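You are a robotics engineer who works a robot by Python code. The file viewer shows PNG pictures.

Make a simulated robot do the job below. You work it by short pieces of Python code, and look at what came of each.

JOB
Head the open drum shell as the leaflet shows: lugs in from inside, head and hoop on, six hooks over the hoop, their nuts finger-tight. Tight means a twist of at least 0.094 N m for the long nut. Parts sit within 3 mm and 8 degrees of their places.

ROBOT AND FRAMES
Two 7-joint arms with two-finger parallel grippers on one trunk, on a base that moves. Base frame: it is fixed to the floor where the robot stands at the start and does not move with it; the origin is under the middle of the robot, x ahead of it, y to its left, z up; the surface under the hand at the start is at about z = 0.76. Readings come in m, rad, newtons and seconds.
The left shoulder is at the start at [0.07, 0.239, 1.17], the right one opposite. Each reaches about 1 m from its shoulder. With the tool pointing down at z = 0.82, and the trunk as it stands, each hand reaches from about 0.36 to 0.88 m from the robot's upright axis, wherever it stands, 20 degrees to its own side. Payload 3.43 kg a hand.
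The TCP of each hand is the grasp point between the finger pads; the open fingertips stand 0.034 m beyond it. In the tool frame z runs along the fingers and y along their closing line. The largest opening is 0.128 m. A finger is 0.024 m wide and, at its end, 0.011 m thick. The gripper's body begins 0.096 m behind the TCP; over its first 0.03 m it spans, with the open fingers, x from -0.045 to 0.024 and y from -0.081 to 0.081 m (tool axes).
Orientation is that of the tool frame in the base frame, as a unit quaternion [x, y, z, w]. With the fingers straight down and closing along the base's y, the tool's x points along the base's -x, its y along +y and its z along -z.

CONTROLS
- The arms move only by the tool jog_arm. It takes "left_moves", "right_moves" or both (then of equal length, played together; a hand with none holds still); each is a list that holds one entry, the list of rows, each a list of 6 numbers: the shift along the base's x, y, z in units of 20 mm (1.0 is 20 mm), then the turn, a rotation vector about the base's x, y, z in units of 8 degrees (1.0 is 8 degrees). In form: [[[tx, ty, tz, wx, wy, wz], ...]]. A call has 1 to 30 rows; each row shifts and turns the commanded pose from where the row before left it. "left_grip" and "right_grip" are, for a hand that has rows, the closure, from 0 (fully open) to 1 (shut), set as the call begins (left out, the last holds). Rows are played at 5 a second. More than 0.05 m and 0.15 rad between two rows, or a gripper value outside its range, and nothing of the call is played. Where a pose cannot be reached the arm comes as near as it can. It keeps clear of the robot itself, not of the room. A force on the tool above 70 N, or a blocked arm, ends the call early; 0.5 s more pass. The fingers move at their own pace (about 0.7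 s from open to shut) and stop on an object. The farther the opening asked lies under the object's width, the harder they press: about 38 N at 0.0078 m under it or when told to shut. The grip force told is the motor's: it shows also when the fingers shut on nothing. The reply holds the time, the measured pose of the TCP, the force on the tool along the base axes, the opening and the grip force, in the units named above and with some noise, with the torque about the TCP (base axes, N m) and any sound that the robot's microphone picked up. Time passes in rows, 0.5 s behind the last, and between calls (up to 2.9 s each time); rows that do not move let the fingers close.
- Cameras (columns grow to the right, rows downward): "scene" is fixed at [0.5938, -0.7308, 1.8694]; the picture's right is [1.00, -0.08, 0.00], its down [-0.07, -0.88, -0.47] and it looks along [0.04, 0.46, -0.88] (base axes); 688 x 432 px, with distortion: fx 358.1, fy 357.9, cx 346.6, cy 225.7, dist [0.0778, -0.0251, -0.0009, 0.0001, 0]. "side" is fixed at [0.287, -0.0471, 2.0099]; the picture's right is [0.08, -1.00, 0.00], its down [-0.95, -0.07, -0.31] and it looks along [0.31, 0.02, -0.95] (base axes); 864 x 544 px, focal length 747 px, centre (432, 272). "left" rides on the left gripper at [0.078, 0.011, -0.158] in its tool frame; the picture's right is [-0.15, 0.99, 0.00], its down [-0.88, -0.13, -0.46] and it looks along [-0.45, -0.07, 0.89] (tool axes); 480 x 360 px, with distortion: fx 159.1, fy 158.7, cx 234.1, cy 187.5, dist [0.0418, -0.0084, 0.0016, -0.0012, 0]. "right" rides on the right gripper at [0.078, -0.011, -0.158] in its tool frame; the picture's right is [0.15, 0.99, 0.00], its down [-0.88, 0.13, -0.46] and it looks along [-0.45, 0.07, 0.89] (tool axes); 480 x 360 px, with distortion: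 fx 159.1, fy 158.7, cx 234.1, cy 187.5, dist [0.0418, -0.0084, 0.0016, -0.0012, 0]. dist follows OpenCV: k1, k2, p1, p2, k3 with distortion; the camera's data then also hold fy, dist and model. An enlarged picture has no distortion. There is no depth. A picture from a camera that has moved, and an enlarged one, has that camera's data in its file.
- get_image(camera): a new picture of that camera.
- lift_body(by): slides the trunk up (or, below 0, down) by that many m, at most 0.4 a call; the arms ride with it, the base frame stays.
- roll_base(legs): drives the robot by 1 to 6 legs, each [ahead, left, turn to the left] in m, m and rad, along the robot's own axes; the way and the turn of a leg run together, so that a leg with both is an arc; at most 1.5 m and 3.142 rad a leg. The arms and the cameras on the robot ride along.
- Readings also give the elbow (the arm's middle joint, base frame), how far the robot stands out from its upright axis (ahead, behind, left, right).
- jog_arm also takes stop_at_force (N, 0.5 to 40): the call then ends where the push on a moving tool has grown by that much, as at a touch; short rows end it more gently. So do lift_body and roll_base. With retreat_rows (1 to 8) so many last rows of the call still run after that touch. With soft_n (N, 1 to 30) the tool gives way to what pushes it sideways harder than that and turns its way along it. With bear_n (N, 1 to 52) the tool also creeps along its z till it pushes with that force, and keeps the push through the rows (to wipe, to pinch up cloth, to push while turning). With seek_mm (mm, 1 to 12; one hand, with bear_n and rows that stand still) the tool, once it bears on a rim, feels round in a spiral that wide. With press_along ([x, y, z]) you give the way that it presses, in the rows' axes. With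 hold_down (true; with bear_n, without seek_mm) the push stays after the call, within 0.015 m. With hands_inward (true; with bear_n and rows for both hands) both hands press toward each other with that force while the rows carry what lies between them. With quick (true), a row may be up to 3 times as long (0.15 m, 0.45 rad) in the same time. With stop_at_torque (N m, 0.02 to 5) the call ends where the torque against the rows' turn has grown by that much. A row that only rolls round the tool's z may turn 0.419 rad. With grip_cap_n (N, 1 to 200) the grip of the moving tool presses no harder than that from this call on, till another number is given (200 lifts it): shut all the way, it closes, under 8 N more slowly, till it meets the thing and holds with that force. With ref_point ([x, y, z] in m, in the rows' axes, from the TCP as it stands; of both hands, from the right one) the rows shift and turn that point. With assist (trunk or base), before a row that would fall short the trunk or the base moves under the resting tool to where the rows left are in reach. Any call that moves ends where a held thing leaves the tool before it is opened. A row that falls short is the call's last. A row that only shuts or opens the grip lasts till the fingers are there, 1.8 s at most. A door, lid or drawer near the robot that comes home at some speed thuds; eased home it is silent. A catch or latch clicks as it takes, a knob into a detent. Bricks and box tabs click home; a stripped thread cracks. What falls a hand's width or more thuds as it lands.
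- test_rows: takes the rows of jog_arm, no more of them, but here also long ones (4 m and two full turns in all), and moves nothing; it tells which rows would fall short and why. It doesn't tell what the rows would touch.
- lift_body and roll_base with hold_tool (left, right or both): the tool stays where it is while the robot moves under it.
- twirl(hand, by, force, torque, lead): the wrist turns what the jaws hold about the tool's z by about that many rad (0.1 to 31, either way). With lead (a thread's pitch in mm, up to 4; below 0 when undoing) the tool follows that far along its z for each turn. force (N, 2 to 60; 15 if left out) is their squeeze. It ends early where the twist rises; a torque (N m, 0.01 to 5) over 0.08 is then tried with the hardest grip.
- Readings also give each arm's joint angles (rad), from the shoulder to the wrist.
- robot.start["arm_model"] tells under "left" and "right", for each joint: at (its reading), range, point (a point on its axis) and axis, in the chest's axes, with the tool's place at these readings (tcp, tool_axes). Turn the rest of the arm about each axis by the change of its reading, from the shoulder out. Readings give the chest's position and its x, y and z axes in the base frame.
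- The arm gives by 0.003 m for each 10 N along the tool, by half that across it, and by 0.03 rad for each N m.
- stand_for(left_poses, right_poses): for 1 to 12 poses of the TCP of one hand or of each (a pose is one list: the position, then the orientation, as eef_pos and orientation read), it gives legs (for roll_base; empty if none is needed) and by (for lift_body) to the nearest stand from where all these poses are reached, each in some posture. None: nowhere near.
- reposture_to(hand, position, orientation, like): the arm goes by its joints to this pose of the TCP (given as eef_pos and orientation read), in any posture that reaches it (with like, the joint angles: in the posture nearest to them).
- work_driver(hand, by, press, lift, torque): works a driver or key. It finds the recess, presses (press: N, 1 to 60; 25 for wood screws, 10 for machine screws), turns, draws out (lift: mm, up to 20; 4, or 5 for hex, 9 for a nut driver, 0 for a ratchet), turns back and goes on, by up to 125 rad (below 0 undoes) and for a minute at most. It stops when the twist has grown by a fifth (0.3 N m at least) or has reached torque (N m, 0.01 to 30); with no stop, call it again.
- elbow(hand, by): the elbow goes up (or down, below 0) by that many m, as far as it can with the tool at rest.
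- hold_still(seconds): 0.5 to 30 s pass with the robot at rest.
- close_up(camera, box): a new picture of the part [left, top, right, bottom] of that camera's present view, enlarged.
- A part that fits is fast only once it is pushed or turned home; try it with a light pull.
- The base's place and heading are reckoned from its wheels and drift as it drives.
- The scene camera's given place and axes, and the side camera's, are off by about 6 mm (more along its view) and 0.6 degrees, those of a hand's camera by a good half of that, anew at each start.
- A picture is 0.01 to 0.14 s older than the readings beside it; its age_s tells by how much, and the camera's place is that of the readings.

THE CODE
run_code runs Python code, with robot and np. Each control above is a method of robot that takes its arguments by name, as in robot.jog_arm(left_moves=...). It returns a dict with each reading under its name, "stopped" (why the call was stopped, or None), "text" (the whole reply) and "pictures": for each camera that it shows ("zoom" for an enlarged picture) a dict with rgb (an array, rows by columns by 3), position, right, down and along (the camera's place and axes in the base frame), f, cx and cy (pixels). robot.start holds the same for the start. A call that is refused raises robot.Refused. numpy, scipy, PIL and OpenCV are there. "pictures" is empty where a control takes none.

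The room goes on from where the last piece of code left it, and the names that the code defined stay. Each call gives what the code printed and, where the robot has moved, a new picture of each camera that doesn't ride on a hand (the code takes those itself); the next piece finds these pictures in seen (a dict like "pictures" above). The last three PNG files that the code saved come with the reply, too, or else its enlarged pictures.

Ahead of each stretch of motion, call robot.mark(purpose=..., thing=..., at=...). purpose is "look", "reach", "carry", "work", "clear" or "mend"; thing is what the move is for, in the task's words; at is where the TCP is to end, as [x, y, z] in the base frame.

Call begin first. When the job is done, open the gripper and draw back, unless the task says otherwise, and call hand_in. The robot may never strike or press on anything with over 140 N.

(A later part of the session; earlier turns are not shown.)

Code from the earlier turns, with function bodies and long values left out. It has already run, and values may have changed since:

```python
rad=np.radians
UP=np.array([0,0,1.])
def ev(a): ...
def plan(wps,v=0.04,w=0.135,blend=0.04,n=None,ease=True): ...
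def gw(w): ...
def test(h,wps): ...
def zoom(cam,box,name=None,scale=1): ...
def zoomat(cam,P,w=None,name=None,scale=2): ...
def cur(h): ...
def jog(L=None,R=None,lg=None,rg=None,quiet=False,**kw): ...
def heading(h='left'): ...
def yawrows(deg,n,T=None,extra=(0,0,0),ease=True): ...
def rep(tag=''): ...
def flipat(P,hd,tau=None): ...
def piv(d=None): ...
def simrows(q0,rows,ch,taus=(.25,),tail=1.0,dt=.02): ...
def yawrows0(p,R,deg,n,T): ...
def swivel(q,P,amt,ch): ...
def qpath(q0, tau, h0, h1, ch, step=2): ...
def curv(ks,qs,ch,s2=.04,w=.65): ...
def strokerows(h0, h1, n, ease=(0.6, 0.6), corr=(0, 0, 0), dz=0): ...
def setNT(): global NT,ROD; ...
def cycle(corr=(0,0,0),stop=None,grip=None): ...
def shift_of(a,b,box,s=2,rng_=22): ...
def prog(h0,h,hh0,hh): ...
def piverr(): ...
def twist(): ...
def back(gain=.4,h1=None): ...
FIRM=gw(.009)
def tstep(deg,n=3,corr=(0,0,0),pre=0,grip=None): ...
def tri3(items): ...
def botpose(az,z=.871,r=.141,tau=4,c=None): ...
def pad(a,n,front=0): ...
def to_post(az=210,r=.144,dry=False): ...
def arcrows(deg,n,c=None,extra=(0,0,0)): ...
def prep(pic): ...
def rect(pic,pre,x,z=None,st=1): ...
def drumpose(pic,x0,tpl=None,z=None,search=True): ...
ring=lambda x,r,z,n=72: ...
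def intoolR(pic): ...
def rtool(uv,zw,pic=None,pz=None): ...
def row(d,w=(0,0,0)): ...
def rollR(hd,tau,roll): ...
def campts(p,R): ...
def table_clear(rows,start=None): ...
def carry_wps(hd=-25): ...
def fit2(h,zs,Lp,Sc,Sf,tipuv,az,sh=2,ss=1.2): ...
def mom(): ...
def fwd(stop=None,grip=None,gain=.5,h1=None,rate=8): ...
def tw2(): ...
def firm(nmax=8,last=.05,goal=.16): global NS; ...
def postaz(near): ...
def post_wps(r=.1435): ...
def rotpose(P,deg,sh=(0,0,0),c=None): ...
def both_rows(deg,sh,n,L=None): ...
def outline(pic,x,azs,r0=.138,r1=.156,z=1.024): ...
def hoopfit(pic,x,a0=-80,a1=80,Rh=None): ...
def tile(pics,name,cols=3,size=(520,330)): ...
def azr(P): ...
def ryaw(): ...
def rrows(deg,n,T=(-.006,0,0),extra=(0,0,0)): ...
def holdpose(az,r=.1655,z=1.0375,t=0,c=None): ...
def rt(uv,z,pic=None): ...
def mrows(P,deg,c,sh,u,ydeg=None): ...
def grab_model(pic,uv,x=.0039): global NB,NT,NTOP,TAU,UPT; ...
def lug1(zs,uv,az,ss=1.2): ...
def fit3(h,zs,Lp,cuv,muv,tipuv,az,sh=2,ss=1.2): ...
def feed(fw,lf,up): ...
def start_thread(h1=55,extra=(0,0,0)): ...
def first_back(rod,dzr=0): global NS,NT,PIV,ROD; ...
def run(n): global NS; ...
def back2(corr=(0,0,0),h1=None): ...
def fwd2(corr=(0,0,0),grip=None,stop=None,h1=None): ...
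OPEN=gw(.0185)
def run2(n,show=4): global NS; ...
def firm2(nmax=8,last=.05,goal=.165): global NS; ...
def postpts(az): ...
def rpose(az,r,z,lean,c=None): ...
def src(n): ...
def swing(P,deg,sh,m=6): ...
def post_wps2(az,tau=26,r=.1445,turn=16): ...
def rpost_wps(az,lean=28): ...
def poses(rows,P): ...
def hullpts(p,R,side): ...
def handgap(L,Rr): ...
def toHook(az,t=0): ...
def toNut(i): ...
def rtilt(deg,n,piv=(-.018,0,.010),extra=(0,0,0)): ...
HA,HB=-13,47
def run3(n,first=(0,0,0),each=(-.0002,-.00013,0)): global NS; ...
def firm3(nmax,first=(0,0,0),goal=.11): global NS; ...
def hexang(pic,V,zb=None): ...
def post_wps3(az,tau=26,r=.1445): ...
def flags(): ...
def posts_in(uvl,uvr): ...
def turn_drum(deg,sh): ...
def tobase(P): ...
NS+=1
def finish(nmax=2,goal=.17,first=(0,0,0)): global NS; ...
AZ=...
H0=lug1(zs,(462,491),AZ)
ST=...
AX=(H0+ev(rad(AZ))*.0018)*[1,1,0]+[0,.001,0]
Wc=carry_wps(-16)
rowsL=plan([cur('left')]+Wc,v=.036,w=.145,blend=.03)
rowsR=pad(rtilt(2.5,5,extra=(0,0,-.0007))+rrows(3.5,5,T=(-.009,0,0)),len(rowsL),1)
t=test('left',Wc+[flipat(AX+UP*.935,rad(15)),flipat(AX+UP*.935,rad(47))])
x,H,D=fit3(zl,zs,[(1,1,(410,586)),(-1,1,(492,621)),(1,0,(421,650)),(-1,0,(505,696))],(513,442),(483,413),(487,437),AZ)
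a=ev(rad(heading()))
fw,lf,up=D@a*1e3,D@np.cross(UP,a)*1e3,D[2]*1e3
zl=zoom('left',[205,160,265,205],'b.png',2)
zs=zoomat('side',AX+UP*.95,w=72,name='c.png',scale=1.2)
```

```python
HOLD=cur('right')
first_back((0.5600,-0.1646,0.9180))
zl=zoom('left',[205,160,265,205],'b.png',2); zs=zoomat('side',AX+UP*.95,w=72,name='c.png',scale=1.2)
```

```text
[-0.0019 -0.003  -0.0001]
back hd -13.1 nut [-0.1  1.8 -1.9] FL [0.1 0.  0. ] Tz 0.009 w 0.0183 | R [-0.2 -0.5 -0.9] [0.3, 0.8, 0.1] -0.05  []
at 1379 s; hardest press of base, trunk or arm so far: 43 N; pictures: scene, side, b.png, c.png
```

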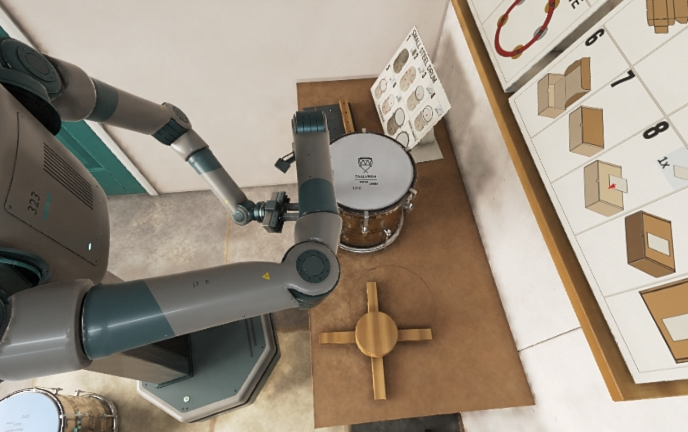

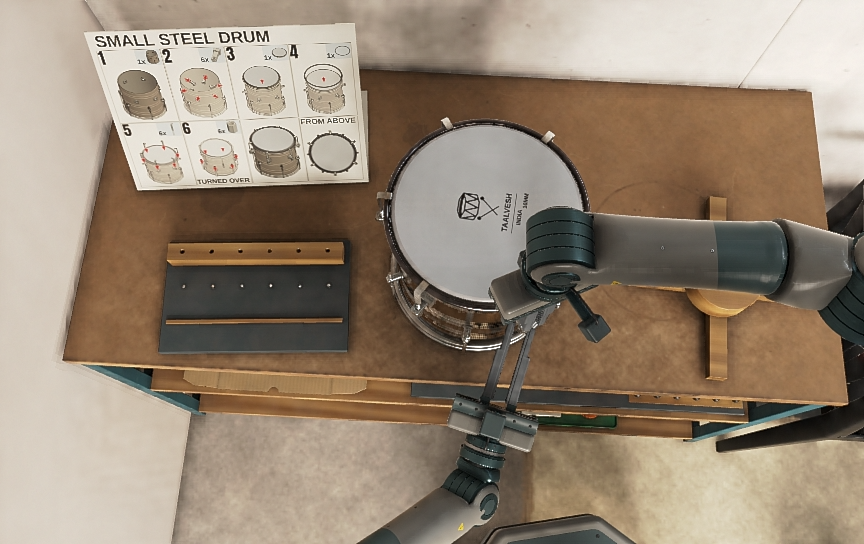

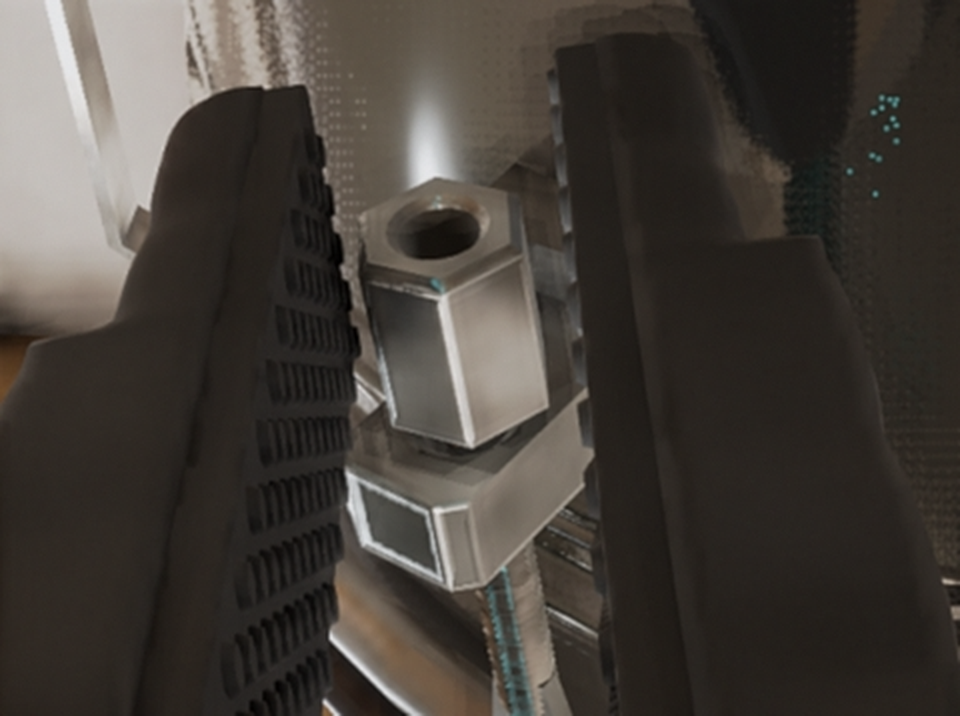

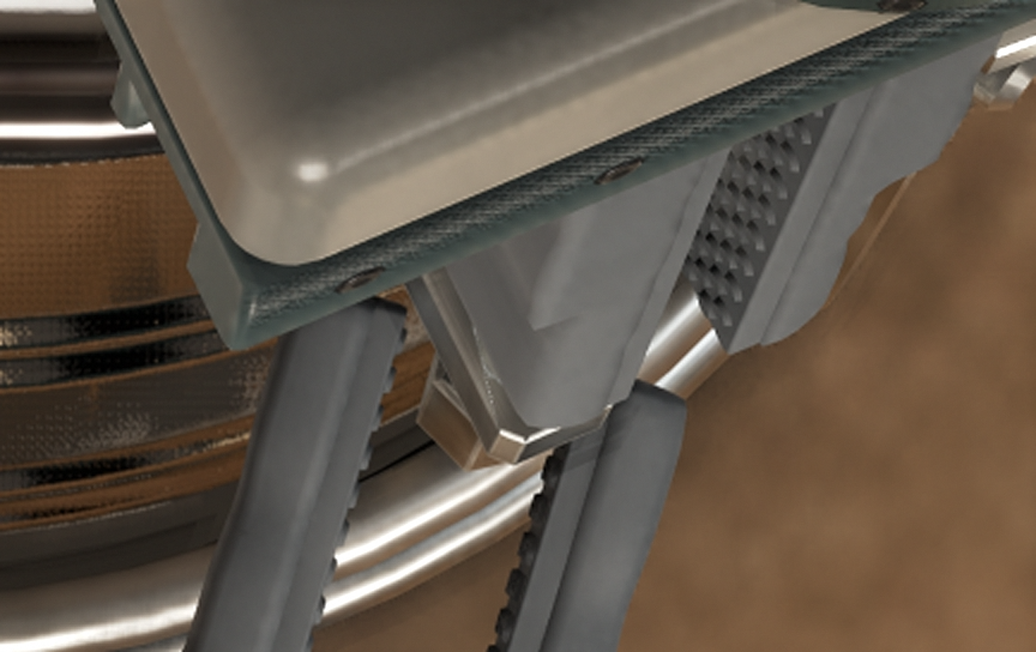

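```python
robot.mark(purpose='work',thing='nut',at=cur('left')[0].tolist())
fwd2(corr=(-.0003,-.0005,0)); NS+=1
run3(12,each=(-.00018,-.0001,.00005))
```

```text
fwd hd 46.7 nut [-0.9  0.7 -1. ] FL [ 0.7 -1.5 -0.4] Tz -0.001 w 0.0127 | R [-0.3 -1.  -0.4] [-1.6, 0.1, 0.8] 0.04  []
back hd -13.3 nut [-1.5  1.2 -0.3] FL [-0.2  0.4 -0.2] Tz 0.011 w 0.0189 | R [-0.1 -0.4 -1. ] [0.1, 0.2, 0.5] 0.01  []
fwd hd 47.0 nut [-0.6 -0.3  0. ] FL [-1.6 -0.1  0.2] Tz -0.048 w 0.0129 | R [ 0.1 -0.1  0.1] [1.0, 0.6, -0.8] -0.05  []
back hd -13.2 nut [-1.7  0.5 -0.1] FL [ 0.4  0.1 -0.8] Tz -0.035 w 0.0191 | R [-0.1  0.8 -0.3] [-0.2, 0.3, -0.7] 0.02  []
fwd hd 46.6 nut [-0.9 -0.4  0.5] FL [-0.2 -1.7 -0.8] Tz -0.024 w 0.0134 | R [ 0.8  0.7 -0.7] [-0.6, 1.0, 1.1] 0.04  []
back hd -13.0 nut [-1.3  0.2  0.5] FL [-0.3  0.1  0.3] Tz 0.019 w 0.0184 | R [ 0.6  1.1 -0.9] [-0.8, -0.1, -0.8] -0.02  []
fwd hd 46.8 nut [-2.4 -0.7 -0.7] FL [ 1.1 -1.6 -0.2] Tz -0.002 w 0.0127 | R [ 0.7  0.4 -0.8] [-2.5, 0.2, -0.2] 0.02  []
back hd -13.4 nut [-0.7  0.2 -0.5] FL [0.4 0.  0.1] Tz -0.032 w 0.0186 | R [-0.3  0.2 -0.6] [0.3, -0.3, -0.4] 0.03  []
fwd hd 46.6 nut [-0.5 -0.6  0.4] FL [-0.2  0.8  0.2] Tz -0.028 w 0.0128 | R [ 1.1 -1.7 -0.6] [-0.2, -0.3, -0.1] 0.0  []
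back hd -13.3 nut [-3.2 -0.7 -0.9] FL [-0.5  0.3 -0.2] Tz -0.025 w 0.0187 | R [ 0.4  0.9 -1.6] [-0.1, -0.4, 0.4] -0.02  []
fwd hd 46.8 nut [-1.6 -0.8 -0.3] FL [ 0.6 -0.7  0.3] Tz 0.013 w 0.0132 | R [ 0.2 -1.4  0.4] [0.5, 0.8, -0.5] -0.03  []
back hd -13.2 nut [-1.1 -0.2 -1.3] FL [-0.1 -0.7 -0.9] Tz 0.008 w 0.019 | R [1.2 1.  0.5] [0.2, 0.5, 0.3] 0.02  []
fwd hd 46.7 nut [-1.2 -1.1  0.1] FL [-0.5 -2.3 -0.4] Tz -0.009 w 0.0127 | R [1.4 0.6 0.7] [0.7, 1.4, 0.4] 0.02  []
back hd -13.1 nut [-2.  -0.6  1. ] FL [0.5 1.1 0. ] Tz -0.020 w 0.0187 | R [1.2 1.1 0.4] [-0.7, 0.2, -0.8] 0.02  []
fwd hd 47.0 nut [-1.  -1.2  0.2] FL [ 0.9 -0.8  2.8] Tz 0.021 w 0.013 | R [ 1.2  0.2 -0.4] [-0.6, -0.6, -1.2] -0.01  []
back hd -13.4 nut [-2.5  0.  -1.2] FL [ 0.1  0.2 -0.4] Tz -0.016 w 0.0187 | R [0.1 1.  0.1] [-0.2, 0.7, -0.6] -0.01  []
fwd hd 46.5 nut [-1.8  0.4  0. ] FL [ 0.1 -0.8 -0.4] Tz 0.006 w 0.0129 | R [ 1.3  0.3 -0.1] [0.2, -0.2, -0.1] 0.03  []
back hd -13.1 nut [-2.5  1.6  0.7] FL [ 0.   0.3 -0.5] Tz -0.007 w 0.0188 | R [-0.5 -0.2 -0.3] [0.0, 0.6, -0.2] -0.01  []
fwd hd 46.7 nut [-1.9 -0.5 -0.3] FL [ 0.6 -1.9  0.6] Tz 0.004 w 0.013 | R [ 1.1 -0.3 -0.9] [-0.6, 0.2, 0.2] 0.06  []
back hd -13.1 nut [-2.2 -0.2 -1. ] FL [-0.2  0.5 -0.5] Tz 0.019 w 0.0188 | R [ 0.7  0.3 -0.6] [-0.1, 0.4, -0.1] 0.02  []
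fwd hd 46.7 nut [-2. -0. -0.] FL [ 0.5  0.  -0.2] Tz -0.041 w 0.0128 | R [ 0.7 -0.1 -0.3] [-1.0, 1.4, -0.5] 0.02  []
back hd -13.1 nut [-1.4 -0.3 -0.3] FL [-0.4 -0.3  0.2] Tz 0.070 w 0.0189 | R [-0.5  0.3 -0.1] [0.4, -0.4, -0.3] 0.03  []
fwd hd 46.7 nut [-0.5 -0.5  0.3] FL [ 0.1 -0.2  0.1] Tz -0.025 w 0.0129 | R [-0.2 -1.  -1. ] [0.1, -0.5, 0.0] 0.01  []
back hd -13.1 nut [-2.1 -0.  -0.7] FL [ 0.1  0.  -1.1] Tz 0.019 w 0.0188 | R [-0.   0.7 -1.4] [-0.9, -0.2, -0.9] 0.03  []
fwd hd 46.8 nut [-1.5 -0.6 -0.3] FL [ 1.  -1.7  0.6] Tz 0.058 w 0.013 | R [ 0.3 -0.1  0.8] [0.0, 0.9, 0.8] 0.03  []
strokes 14 [0.185, -0.042, -0.96, 1.141, -1.728, -1.593, 1.864] [0.1405, -0.1549, 0.9742]
at 1450 s; hardest press of base, trunk or arm so far: 43 N; pictures: scene, side, a.png
```

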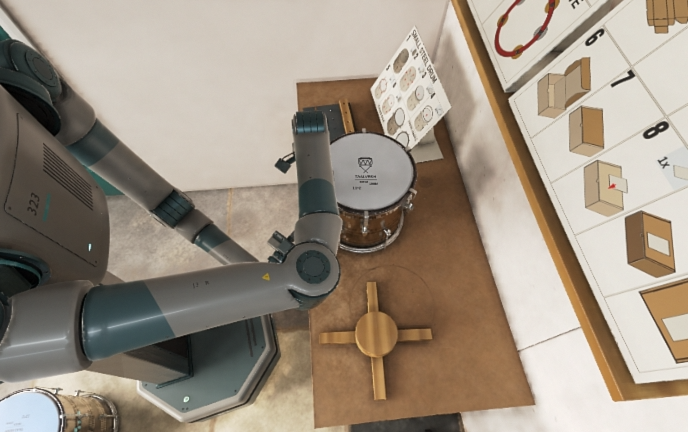

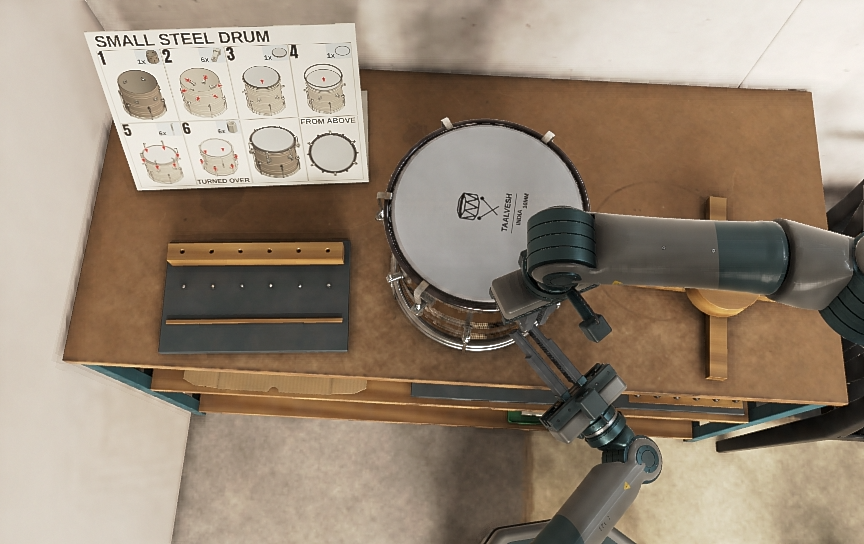

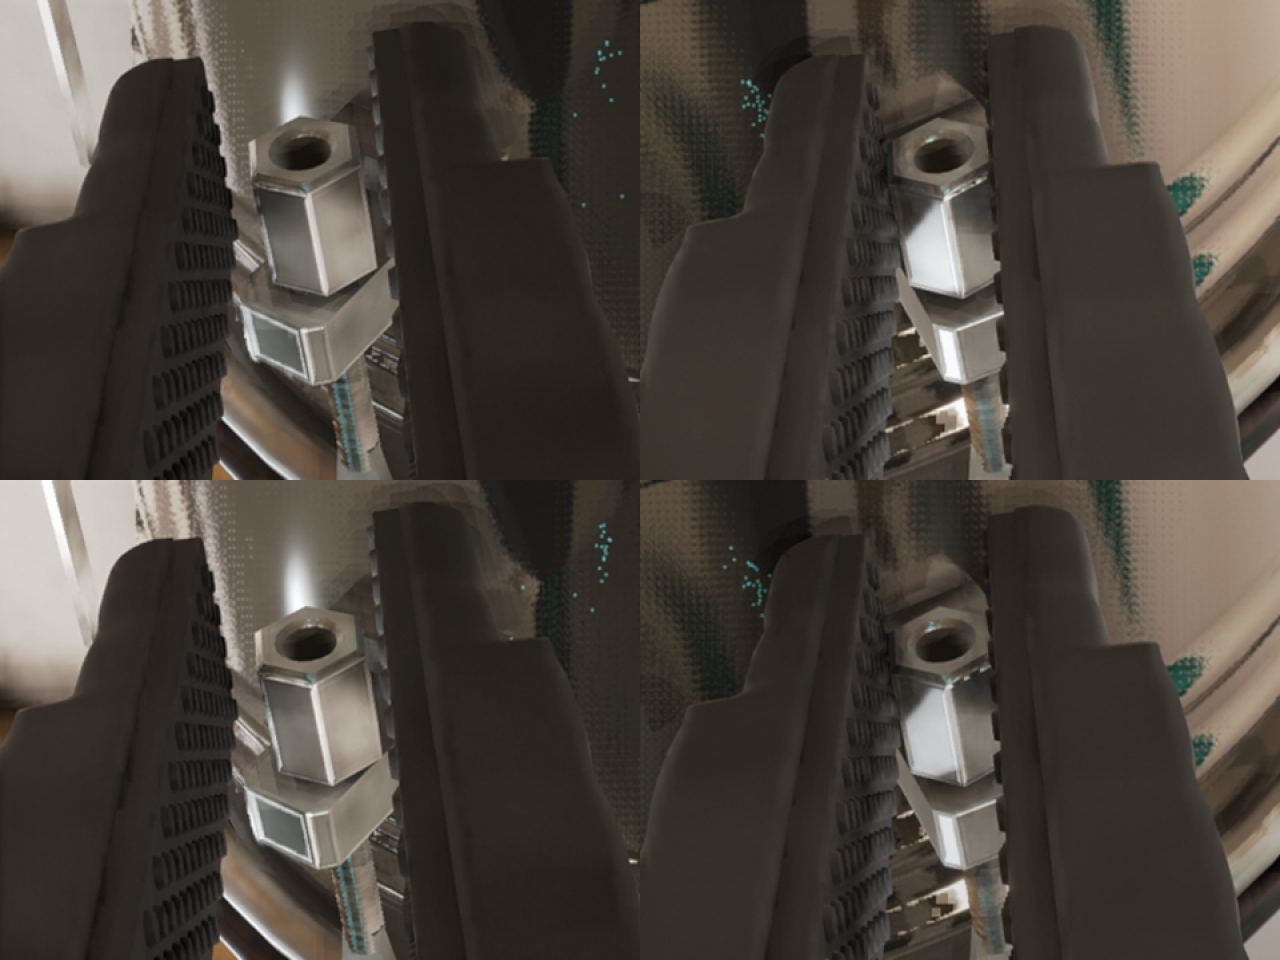

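```python
robot.mark(purpose='work',thing='nut',at=cur('left')[0].tolist())
run3(12,first=(.0004,.0002,.0003),each=(-.00016,-.00008,.00013))
zs=zoomat('side',AX+UP*.95,w=72,name='c.png',scale=1.2); zr=zoom('right',[190,140,290,215],'b.png',2)
```

```text
back hd -13.0 nut [-0.8 -0.2  0.2] FL [-0.2 -0.4 -1. ] Tz 0.011 w 0.019 | R [ 0.5  0.6 -0.6] [-0.1, 0.3, 0.1] -0.02  []
fwd hd 46.7 nut [-0.9 -0.5  1.3] FL [ 0.4  0.5 -0.6] Tz -0.031 w 0.013 | R [ 0.1  0.  -0.5] [0.7, -0.9, 0.7] 0.03  []
back hd -13.2 nut [-2.9  0.8  1.4] FL [-0.1  0.6  0.2] Tz -0.024 w 0.0189 | R [-0.3  1.4 -0.3] [0.9, -0.7, -1.2] -0.01  []
fwd hd 46.7 nut [-1.8 -1.2  1.1] FL [-0.6 -1.1  0.3] Tz -0.042 w 0.0131 | R [-0.5  0.2  1.2] [1.6, 2.2, -0.6] -0.01  []
back hd -13.2 nut [-2.9 -0.9  0.4] FL [-0.3 -0.5  1.1] Tz -0.006 w 0.0189 | R [-0.3  0.5 -0.8] [0.0, 0.2, 0.9] -0.01  []
fwd hd 46.6 nut [-1.1 -1.6  1.2] FL [-0.3 -1.6  0.3] Tz -0.008 w 0.0129 | R [-0.3  0.2  0.1] [0.9, 1.0, -1.4] 0.03  []
back hd -13.1 nut [-0.7 -0.3 -0.6] FL [0.4 0.4 0. ] Tz -0.022 w 0.019 | R [-0.   1.2  0.2] [0.3, -0.5, -0.4] 0.01  []
fwd hd 46.6 nut [-1.5  1.3  0.4] FL [-0.2 -0.6  0.3] Tz -0.043 w 0.0129 | R [ 0.3 -0.5  0.4] [0.5, 1.3, -1.2] 0.04  []
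back hd -13.1 nut [-1.2  1.4  0.3] FL [-0.3 -0.8  0.2] Tz 0.032 w 0.0188 | R [0.8 0.5 0.5] [0.0, 0.4, 0.2] 0.0  []
fwd hd 46.9 nut [-0.9 -0.   0.3] FL [0.4 0.  0.5] Tz -0.003 w 0.0126 | R [-0.8  0.6 -0.4] [1.0, -0.5, -0.2] 0.04  []
back hd -13.2 nut [-1.1  0.4  0.8] FL [ 0.5 -0.6 -0.8] Tz 0.012 w 0.0188 | R [1.4 1.2 0.3] [0.2, -0.4, -1.1] 0.01  []
fwd hd 46.6 nut [-1.  -0.7  0.2] FL [-0.9 -0.8  2.5] Tz 0.027 w 0.0128 | R [ 1.8  0.4 -0.6] [1.1, -0.5, -0.5] 0.01  []
back hd -13.0 nut [-0.2 -0.2 -0.2] FL [ 0.7 -0.2 -0.2] Tz 0.031 w 0.019 | R [0.2 0.9 0.5] [0.6, 0.5, 0.1] -0.01  []
fwd hd 46.8 nut [-0.6  0.   0.1] FL [-0.2  0.4  0. ] Tz -0.031 w 0.0129 | R [1.5 0.5 0.6] [0.0, 0.3, -0.8] 0.03  []
back hd -13.2 nut [-1.5 -0.4  0.1] FL [ 0.2 -0.7  0.2] Tz 0.016 w 0.0192 | R [-0.1  0.4  0. ] [0.6, 0.8, -1.7] -0.03  []
fwd hd 46.7 nut [-1.1 -1.5  0.7] FL [ 0.7  0.9 -1.3] Tz -0.013 w 0.0129 | R [ 0.1 -1.   0.3] [-0.4, -1.4, 0.1] 0.01  []
back hd -13.2 nut [-2.2 -0.4 -0.5] FL [ 0.5 -0.2 -0.4] Tz -0.028 w 0.0189 | R [1.3 1.8 0.8] [0.1, 0.2, -0.6] 0.01  []
fwd hd 46.6 nut [-0.4 -1.8  0.2] FL [-0.6 -1.   3.1] Tz 0.026 w 0.0129 | R [ 0.9 -0.7 -0.4] [-0.9, 0.3, -1.5] -0.01  []
back hd -13.2 nut [-1.5 -1.1  0.2] FL [ 0.   0.2 -1.3] Tz 0.045 w 0.019 | R [ 0.  -0.8 -0.2] [0.7, -2.4, 0.2] -0.05  []
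fwd hd 46.7 nut [-0.9 -1.3 -0.3] FL [-2.7 -1.5 -0.4] Tz -0.054 w 0.0127 | R [ 0.  -0.5  0.6] [0.2, -0.7, -1.2] 0.03  []
back hd -13.1 nut [-2.  -1.3 -0. ] FL [ 0.2  0.4 -0.3] Tz 0.039 w 0.019 | R [ 0.  -0.1  0.6] [0.3, -2.0, -0.8] -0.06  []
fwd hd 46.8 nut [-1.1 -0.9  0.3] FL [-1.9 -0.1 -0.7] Tz -0.054 w 0.0133 | R [0.  0.  0.6] [-0.2, 1.7, -0.8] 0.08  []
back hd -13.0 nut [-0.9  0.   2.1] FL [-2.3  0.4 -0.2] Tz 0.063 w 0.0184 | R [0.  0.  0.6] [1.0, -2.0, -1.1] -0.04  []
fwd hd 46.9 nut [-1.2 -1.7 -0.5] FL [-1.6  1.9  0.7] Tz -0.013 w 0.0127 | R [0.  0.  0.5] [0.7, 0.6, -1.6] 0.04  []
strokes 26 [0.157, -0.063, -0.897, 1.147, -1.778, -1.548, 1.862] [0.131, -0.165, 0.9743]
at 1520 s; hardest press of base, trunk or arm so far: 43 N; pictures: scene, side, a.png, c.png, b.png
```

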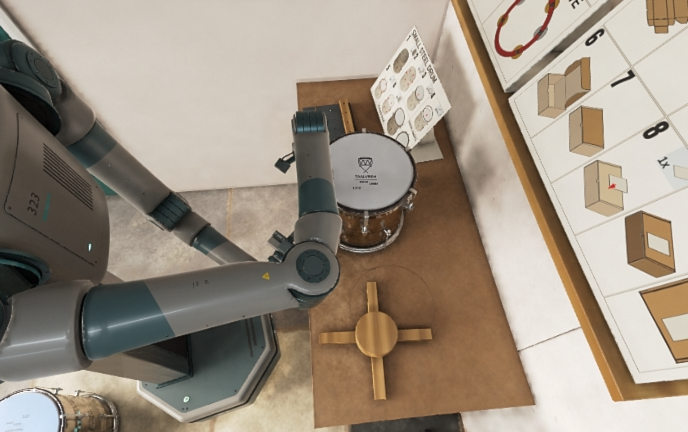

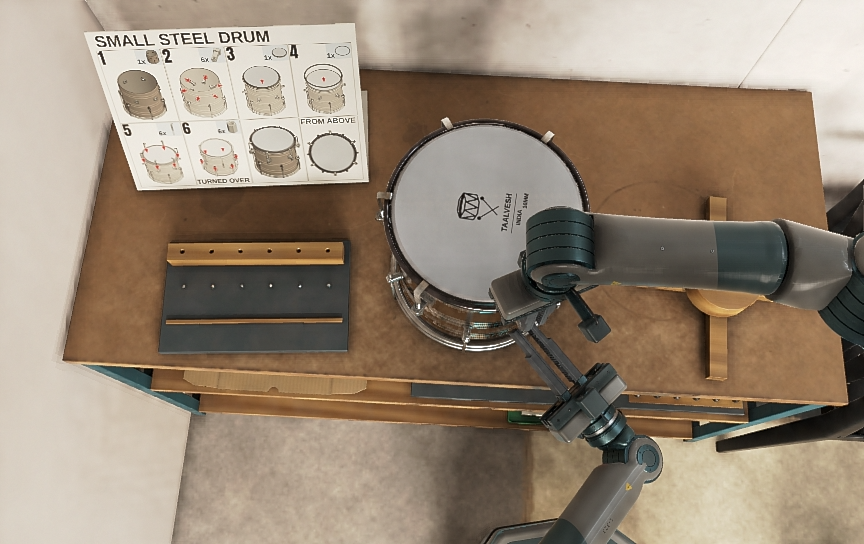

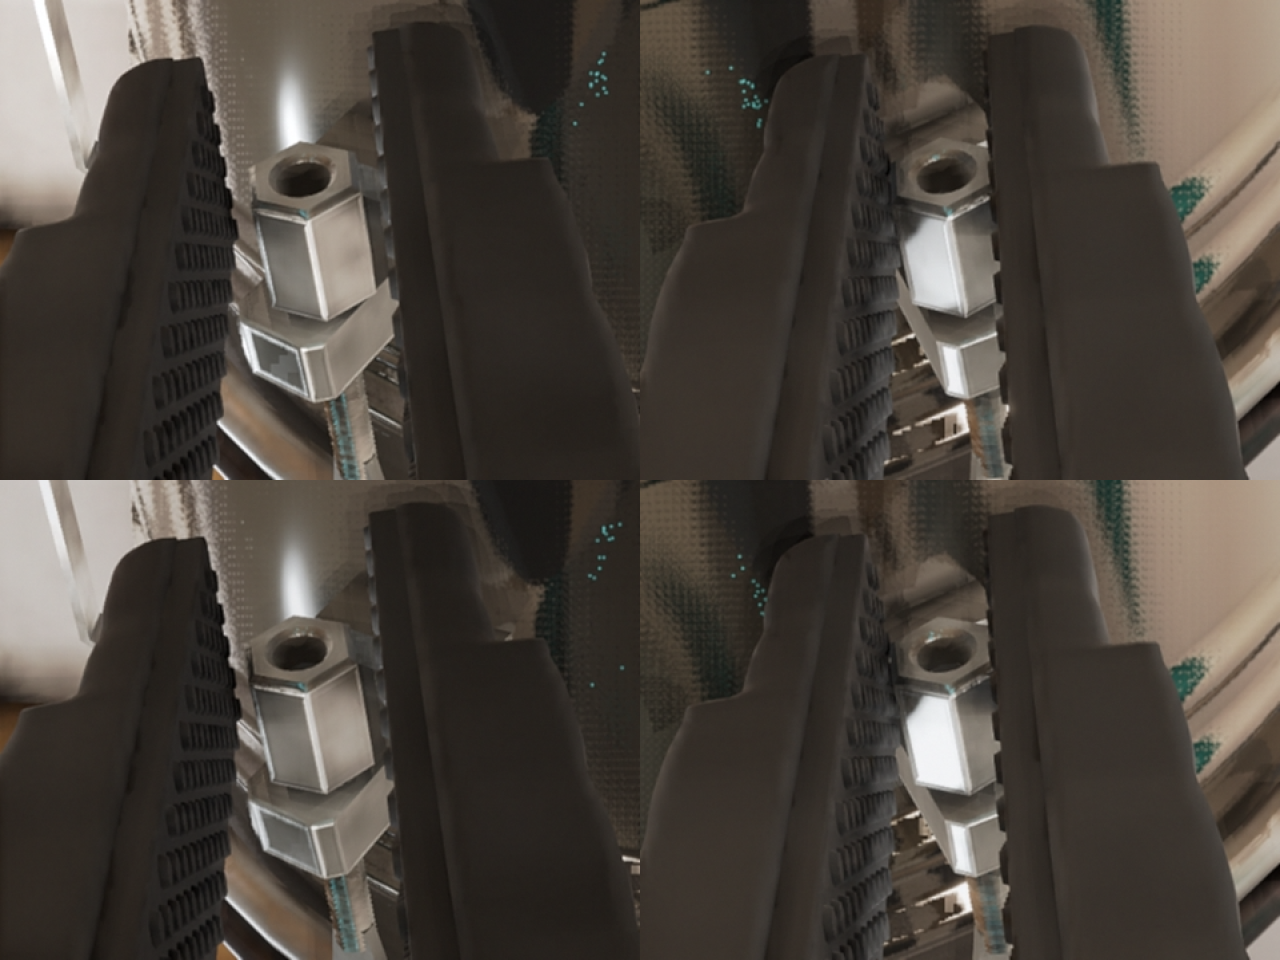

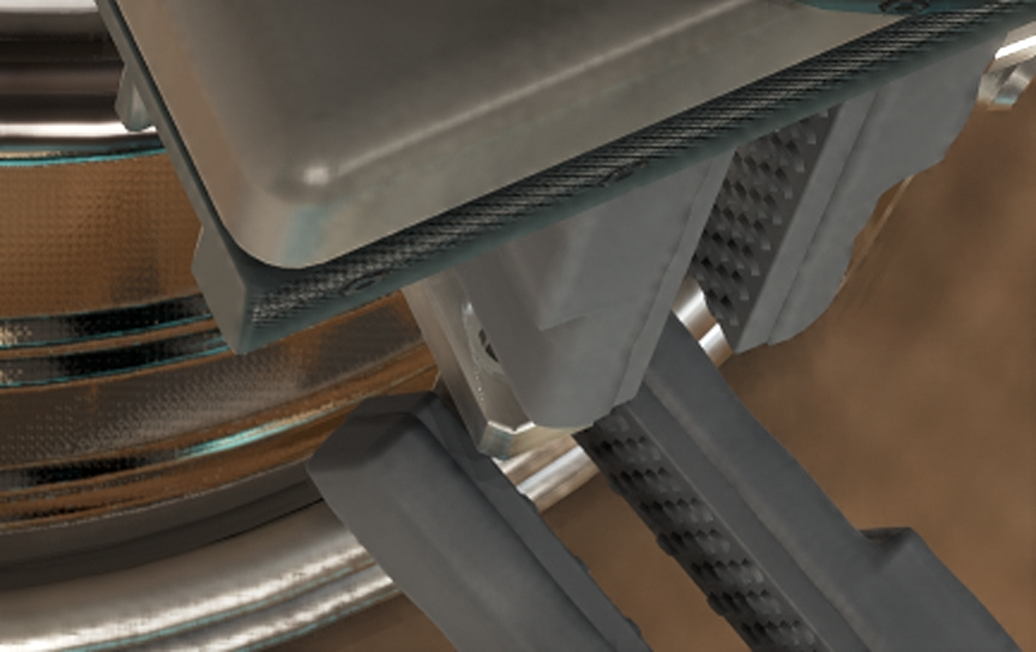

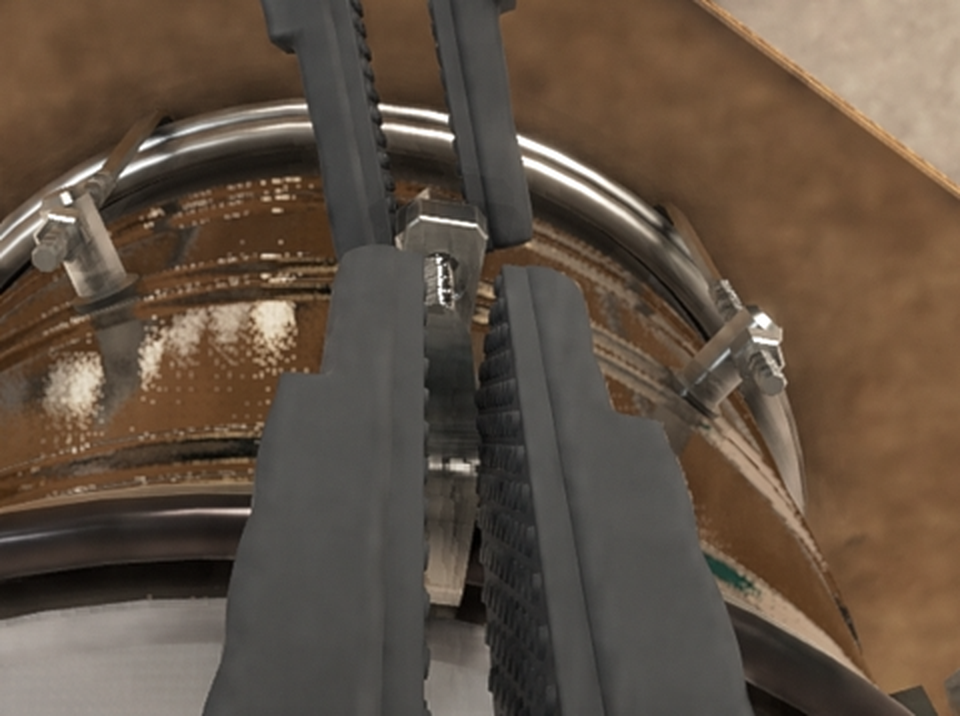

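```python
robot.mark(purpose='work',thing='nut',at=cur('left')[0].tolist())
a=strokerows(HB,HA,8,corr=np.array([-.0004,0,.0014])); jog(a,pad(rrows(-3,4,T=(-.009,0,0)),8,2),lg=OPEN,quiet=True); rep('back'); NS+=1
fwd2(stop=.3,grip=FIRM); print('twist',-mom()[2])
if not ST['stopped'] and -mom()[2]<.1: firm3(2,goal=.085)
zs=zoomat('side',AX+UP*.95,w=72,name='c.png',scale=1.2); zr=zoom('right',[190,140,290,215],'a.png',2); zl=zoom('left',[205,160,265,205],'b.png',2)
```

```text
back hd -13.1 nut [-1.4 -0.7  1. ] FL [-0.5  0.8  0.5] Tz -0.007 w 0.0188 | R [-1.   2.2 -1.5] [-1.3, -2.3, 0.1] -0.01  []
fwd hd 46.7 nut [-0.4  0.   1.4] FL [ 2.7  2.  -0.2] Tz -0.085 w 0.0128 | R [-1.1  2.7 -1.5] [-2.0, 0.3, -0.3] 0.08  []
twist 0.085
back hd -13.2 nut [-1.7  0.7  1.4] FL [-0.3  0.5 -1.1] Tz -0.001 w 0.0185 | R [-1.2  2.5 -1.6] [-0.5, -1.2, 0.2] -0.02  []
fwd hd 46.7 nut [-1.  -1.6  1.1] FL [-0.6 -1.3  0. ] Tz -0.078 w 0.0126 | R [-1.2  2.2 -1.7] [-1.4, 3.1, 0.1] 0.1  []
   twist L 0.078
back hd -13.1 nut [-1.3  1.9  2.1] FL [-1.7  0.9  0.1] Tz 0.038 w 0.0185 | R [-1.3  2.3 -1.7] [0.5, -2.3, -0.8] -0.02  []
fwd hd 46.9 nut [-1.  -0.5  1.1] FL [ 1.   1.8 -1.7] Tz -0.083 w 0.0122 | R [-1.3  2.2 -1.7] [-1.0, 1.0, -1.0] 0.1  []
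   twist L 0.083
strokes 29
at 1536 s; hardest press of base, trunk or arm so far: 43 N; pictures: scene, side, c.png, a.png, b.png
```

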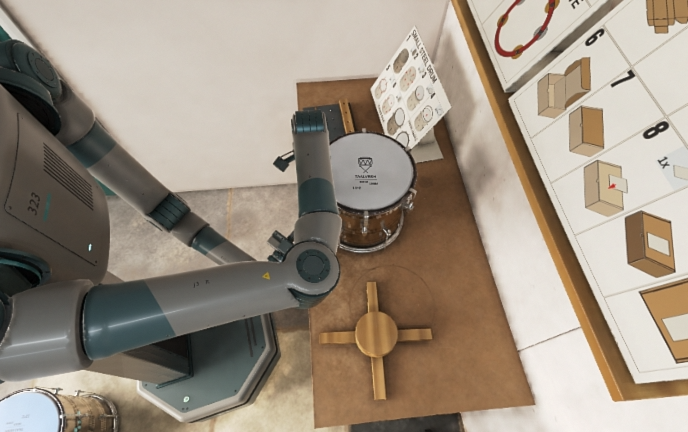

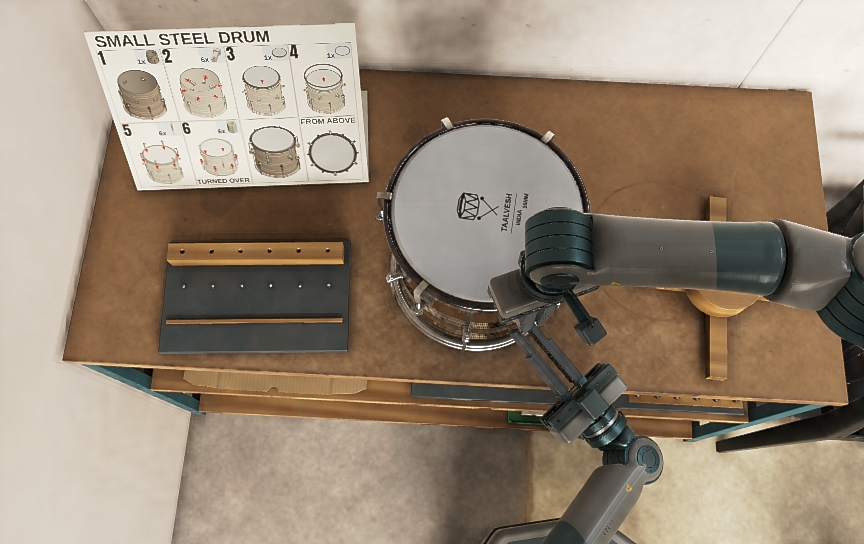

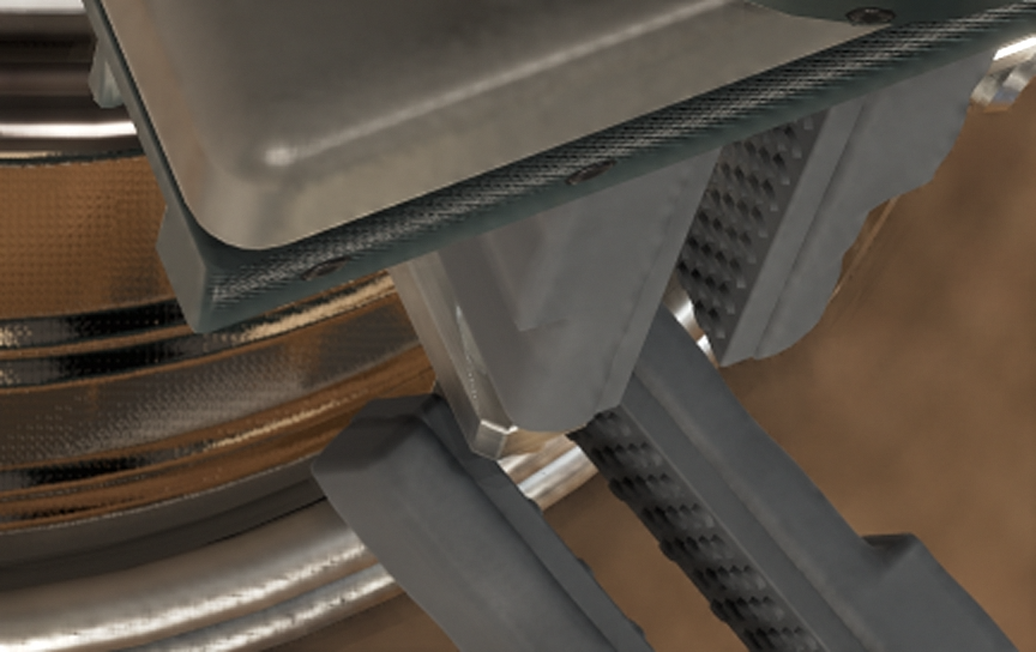

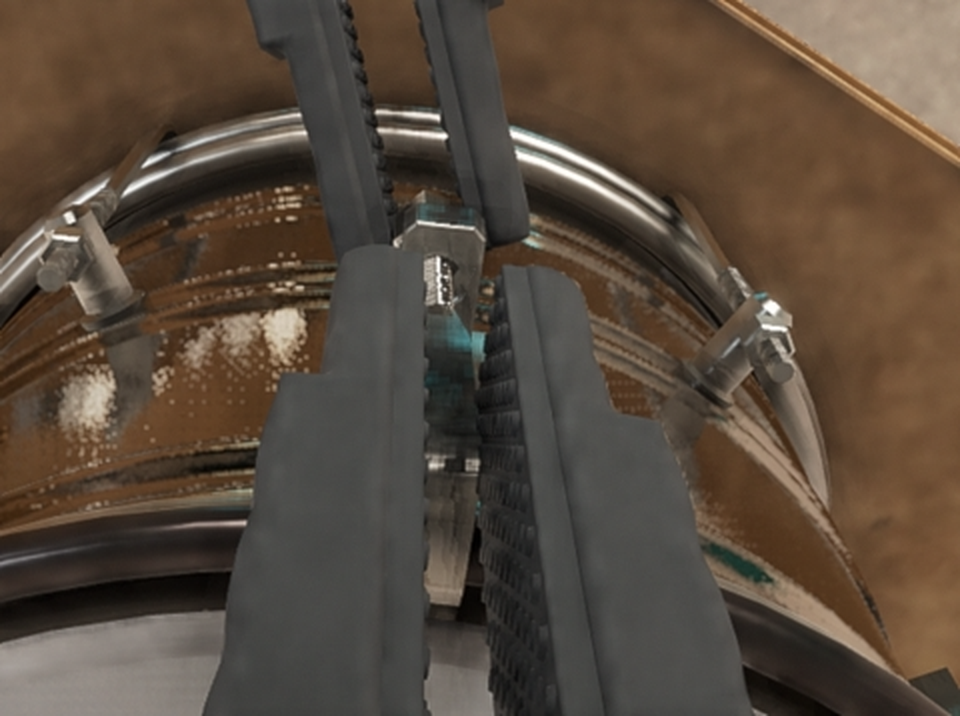

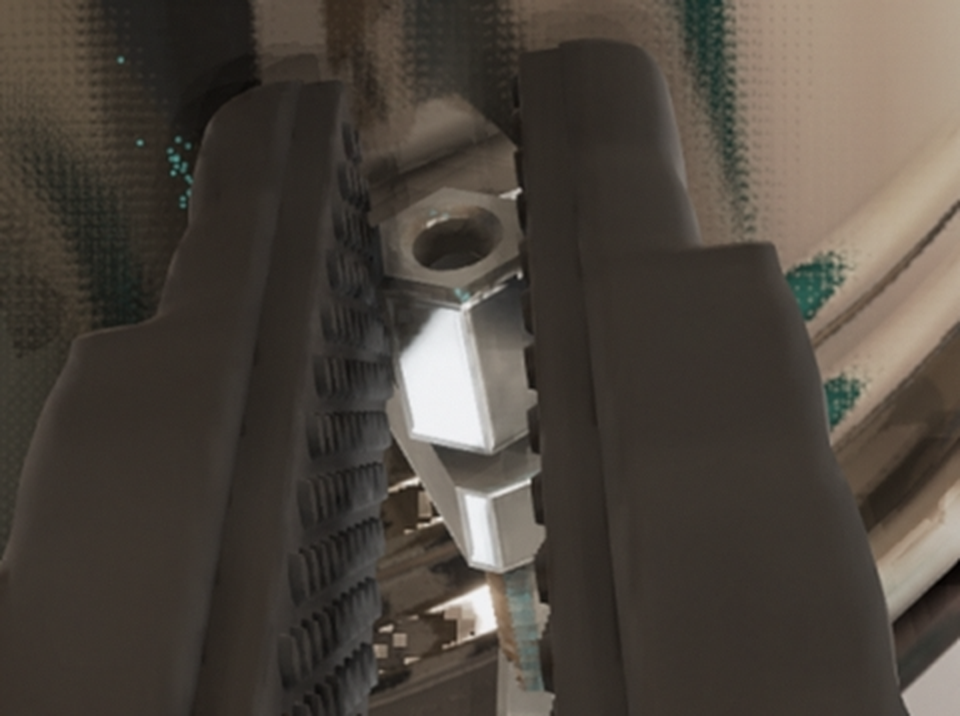

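```python
robot.mark(purpose='work',thing='nut',at=cur('left')[0].tolist())
finish(2)
zs=zoomat('side',AX+UP*.95,w=72,name='c.png',scale=1.2); zr=zoom('right',[190,140,290,215],'a.png',2); zl=zoom('left',[205,160,265,205],'b.png',2)
```

```text
back hd -13.2 nut [-2.3  0.5  1. ] FL [0.2 1.4 0.5] Tz -0.056 w 0.0184 | R [-1.3  2.1 -1.8] [-0.5, -0.6, -0.3] 0.02  []
hd 6.3 twist L 0.218 R 0.030 F [-0.06  1.88 -0.83] [-0.89, -0.89, -1.1] w 0.0124 28.0  []
at 1540 s; hardest press of base, trunk or arm so far: 43 N; pictures: scene, side, c.png, a.png, b.png
```

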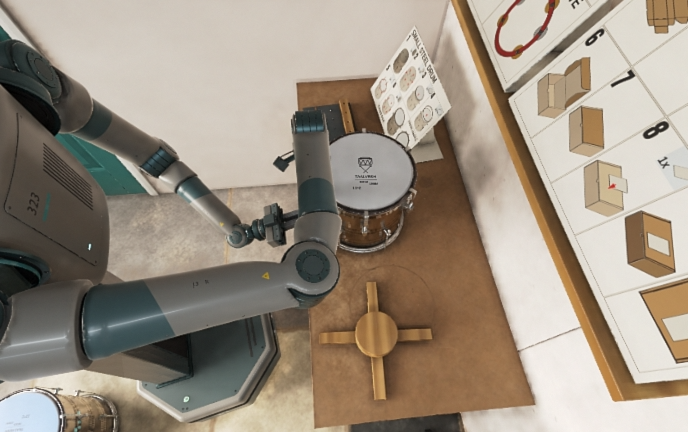

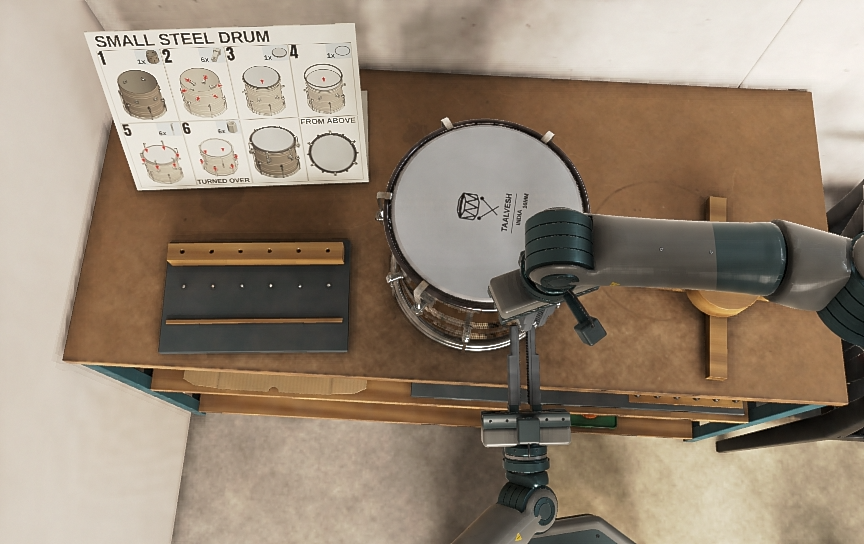

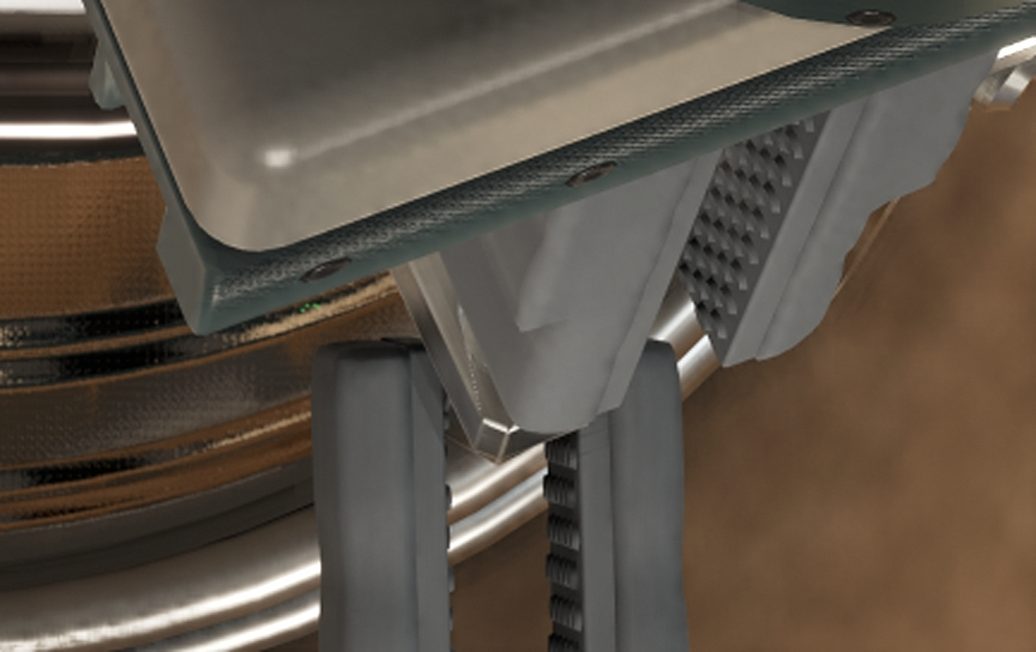

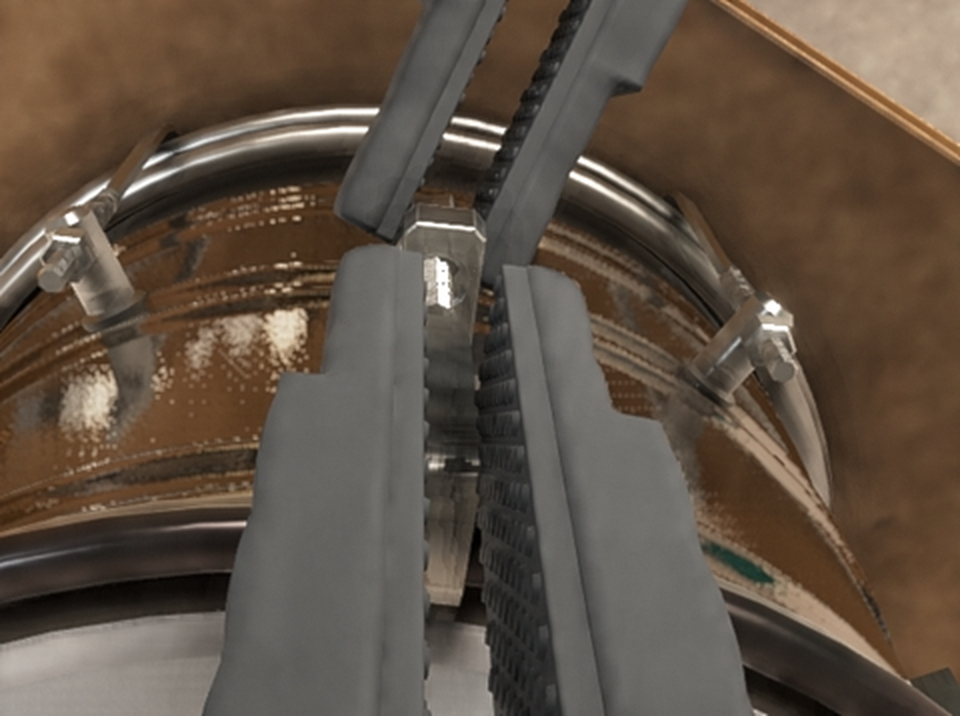

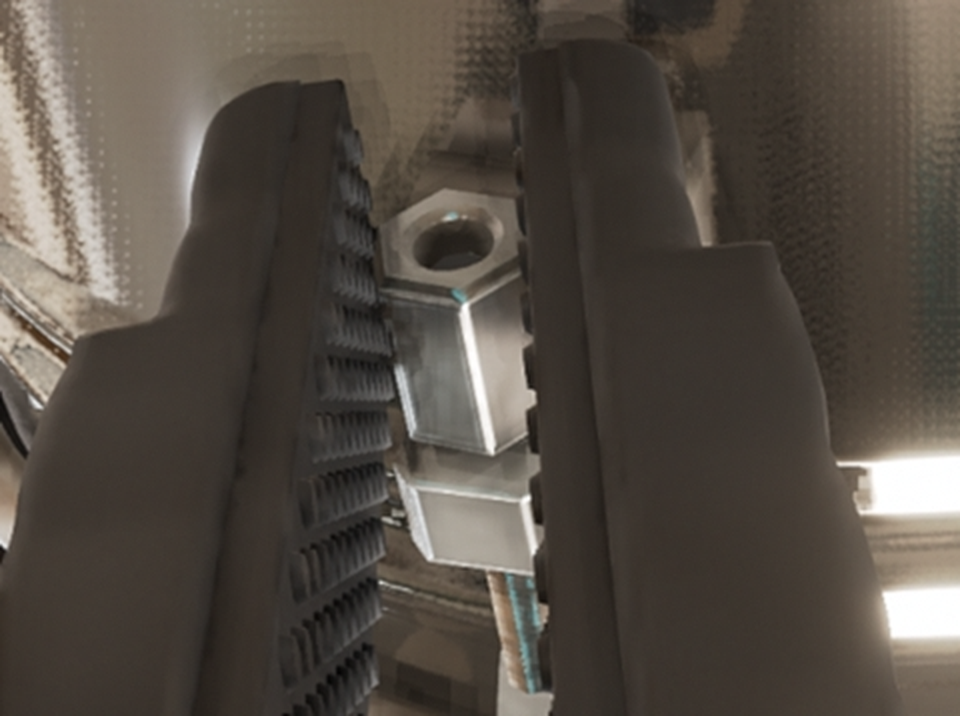

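```python
robot.mark(purpose='work',thing='nut',at=cur('left')[0].tolist())
for j in range(3):
    t=tstep(min(14,HB-heading()),n=2,grip=gw(.005))
    if (t>.17 and ST['left_gripper_width']>.0126) or t>.24 or ST['stopped'] or 'leant' in ST['text']: break
zl=zoom('left',[205,160,265,205],'b.png',2); zr=zoom('right',[190,140,290,215],'a.png',2)
```

```text
hd 20.4 twist L 0.179 R 0.050 F [-0.78  1.35 -0.58] [-1.0, -0.43, -0.85] w 0.0124 28.6  []
hd 34.5 twist L 0.187 R 0.080 F [-0.92  0.63  0.47] [-1.27, 0.48, -1.07] w 0.0124 28.1  []
hd 47.1 twist L 0.157 R 0.060 F [ 0.7   0.6  -0.08] [-2.77, 1.52, -1.12] w 0.0124 28.4  []
at 1543 s; hardest press of base, trunk or arm so far: 43 N; pictures: scene, side, b.png, a.png
```

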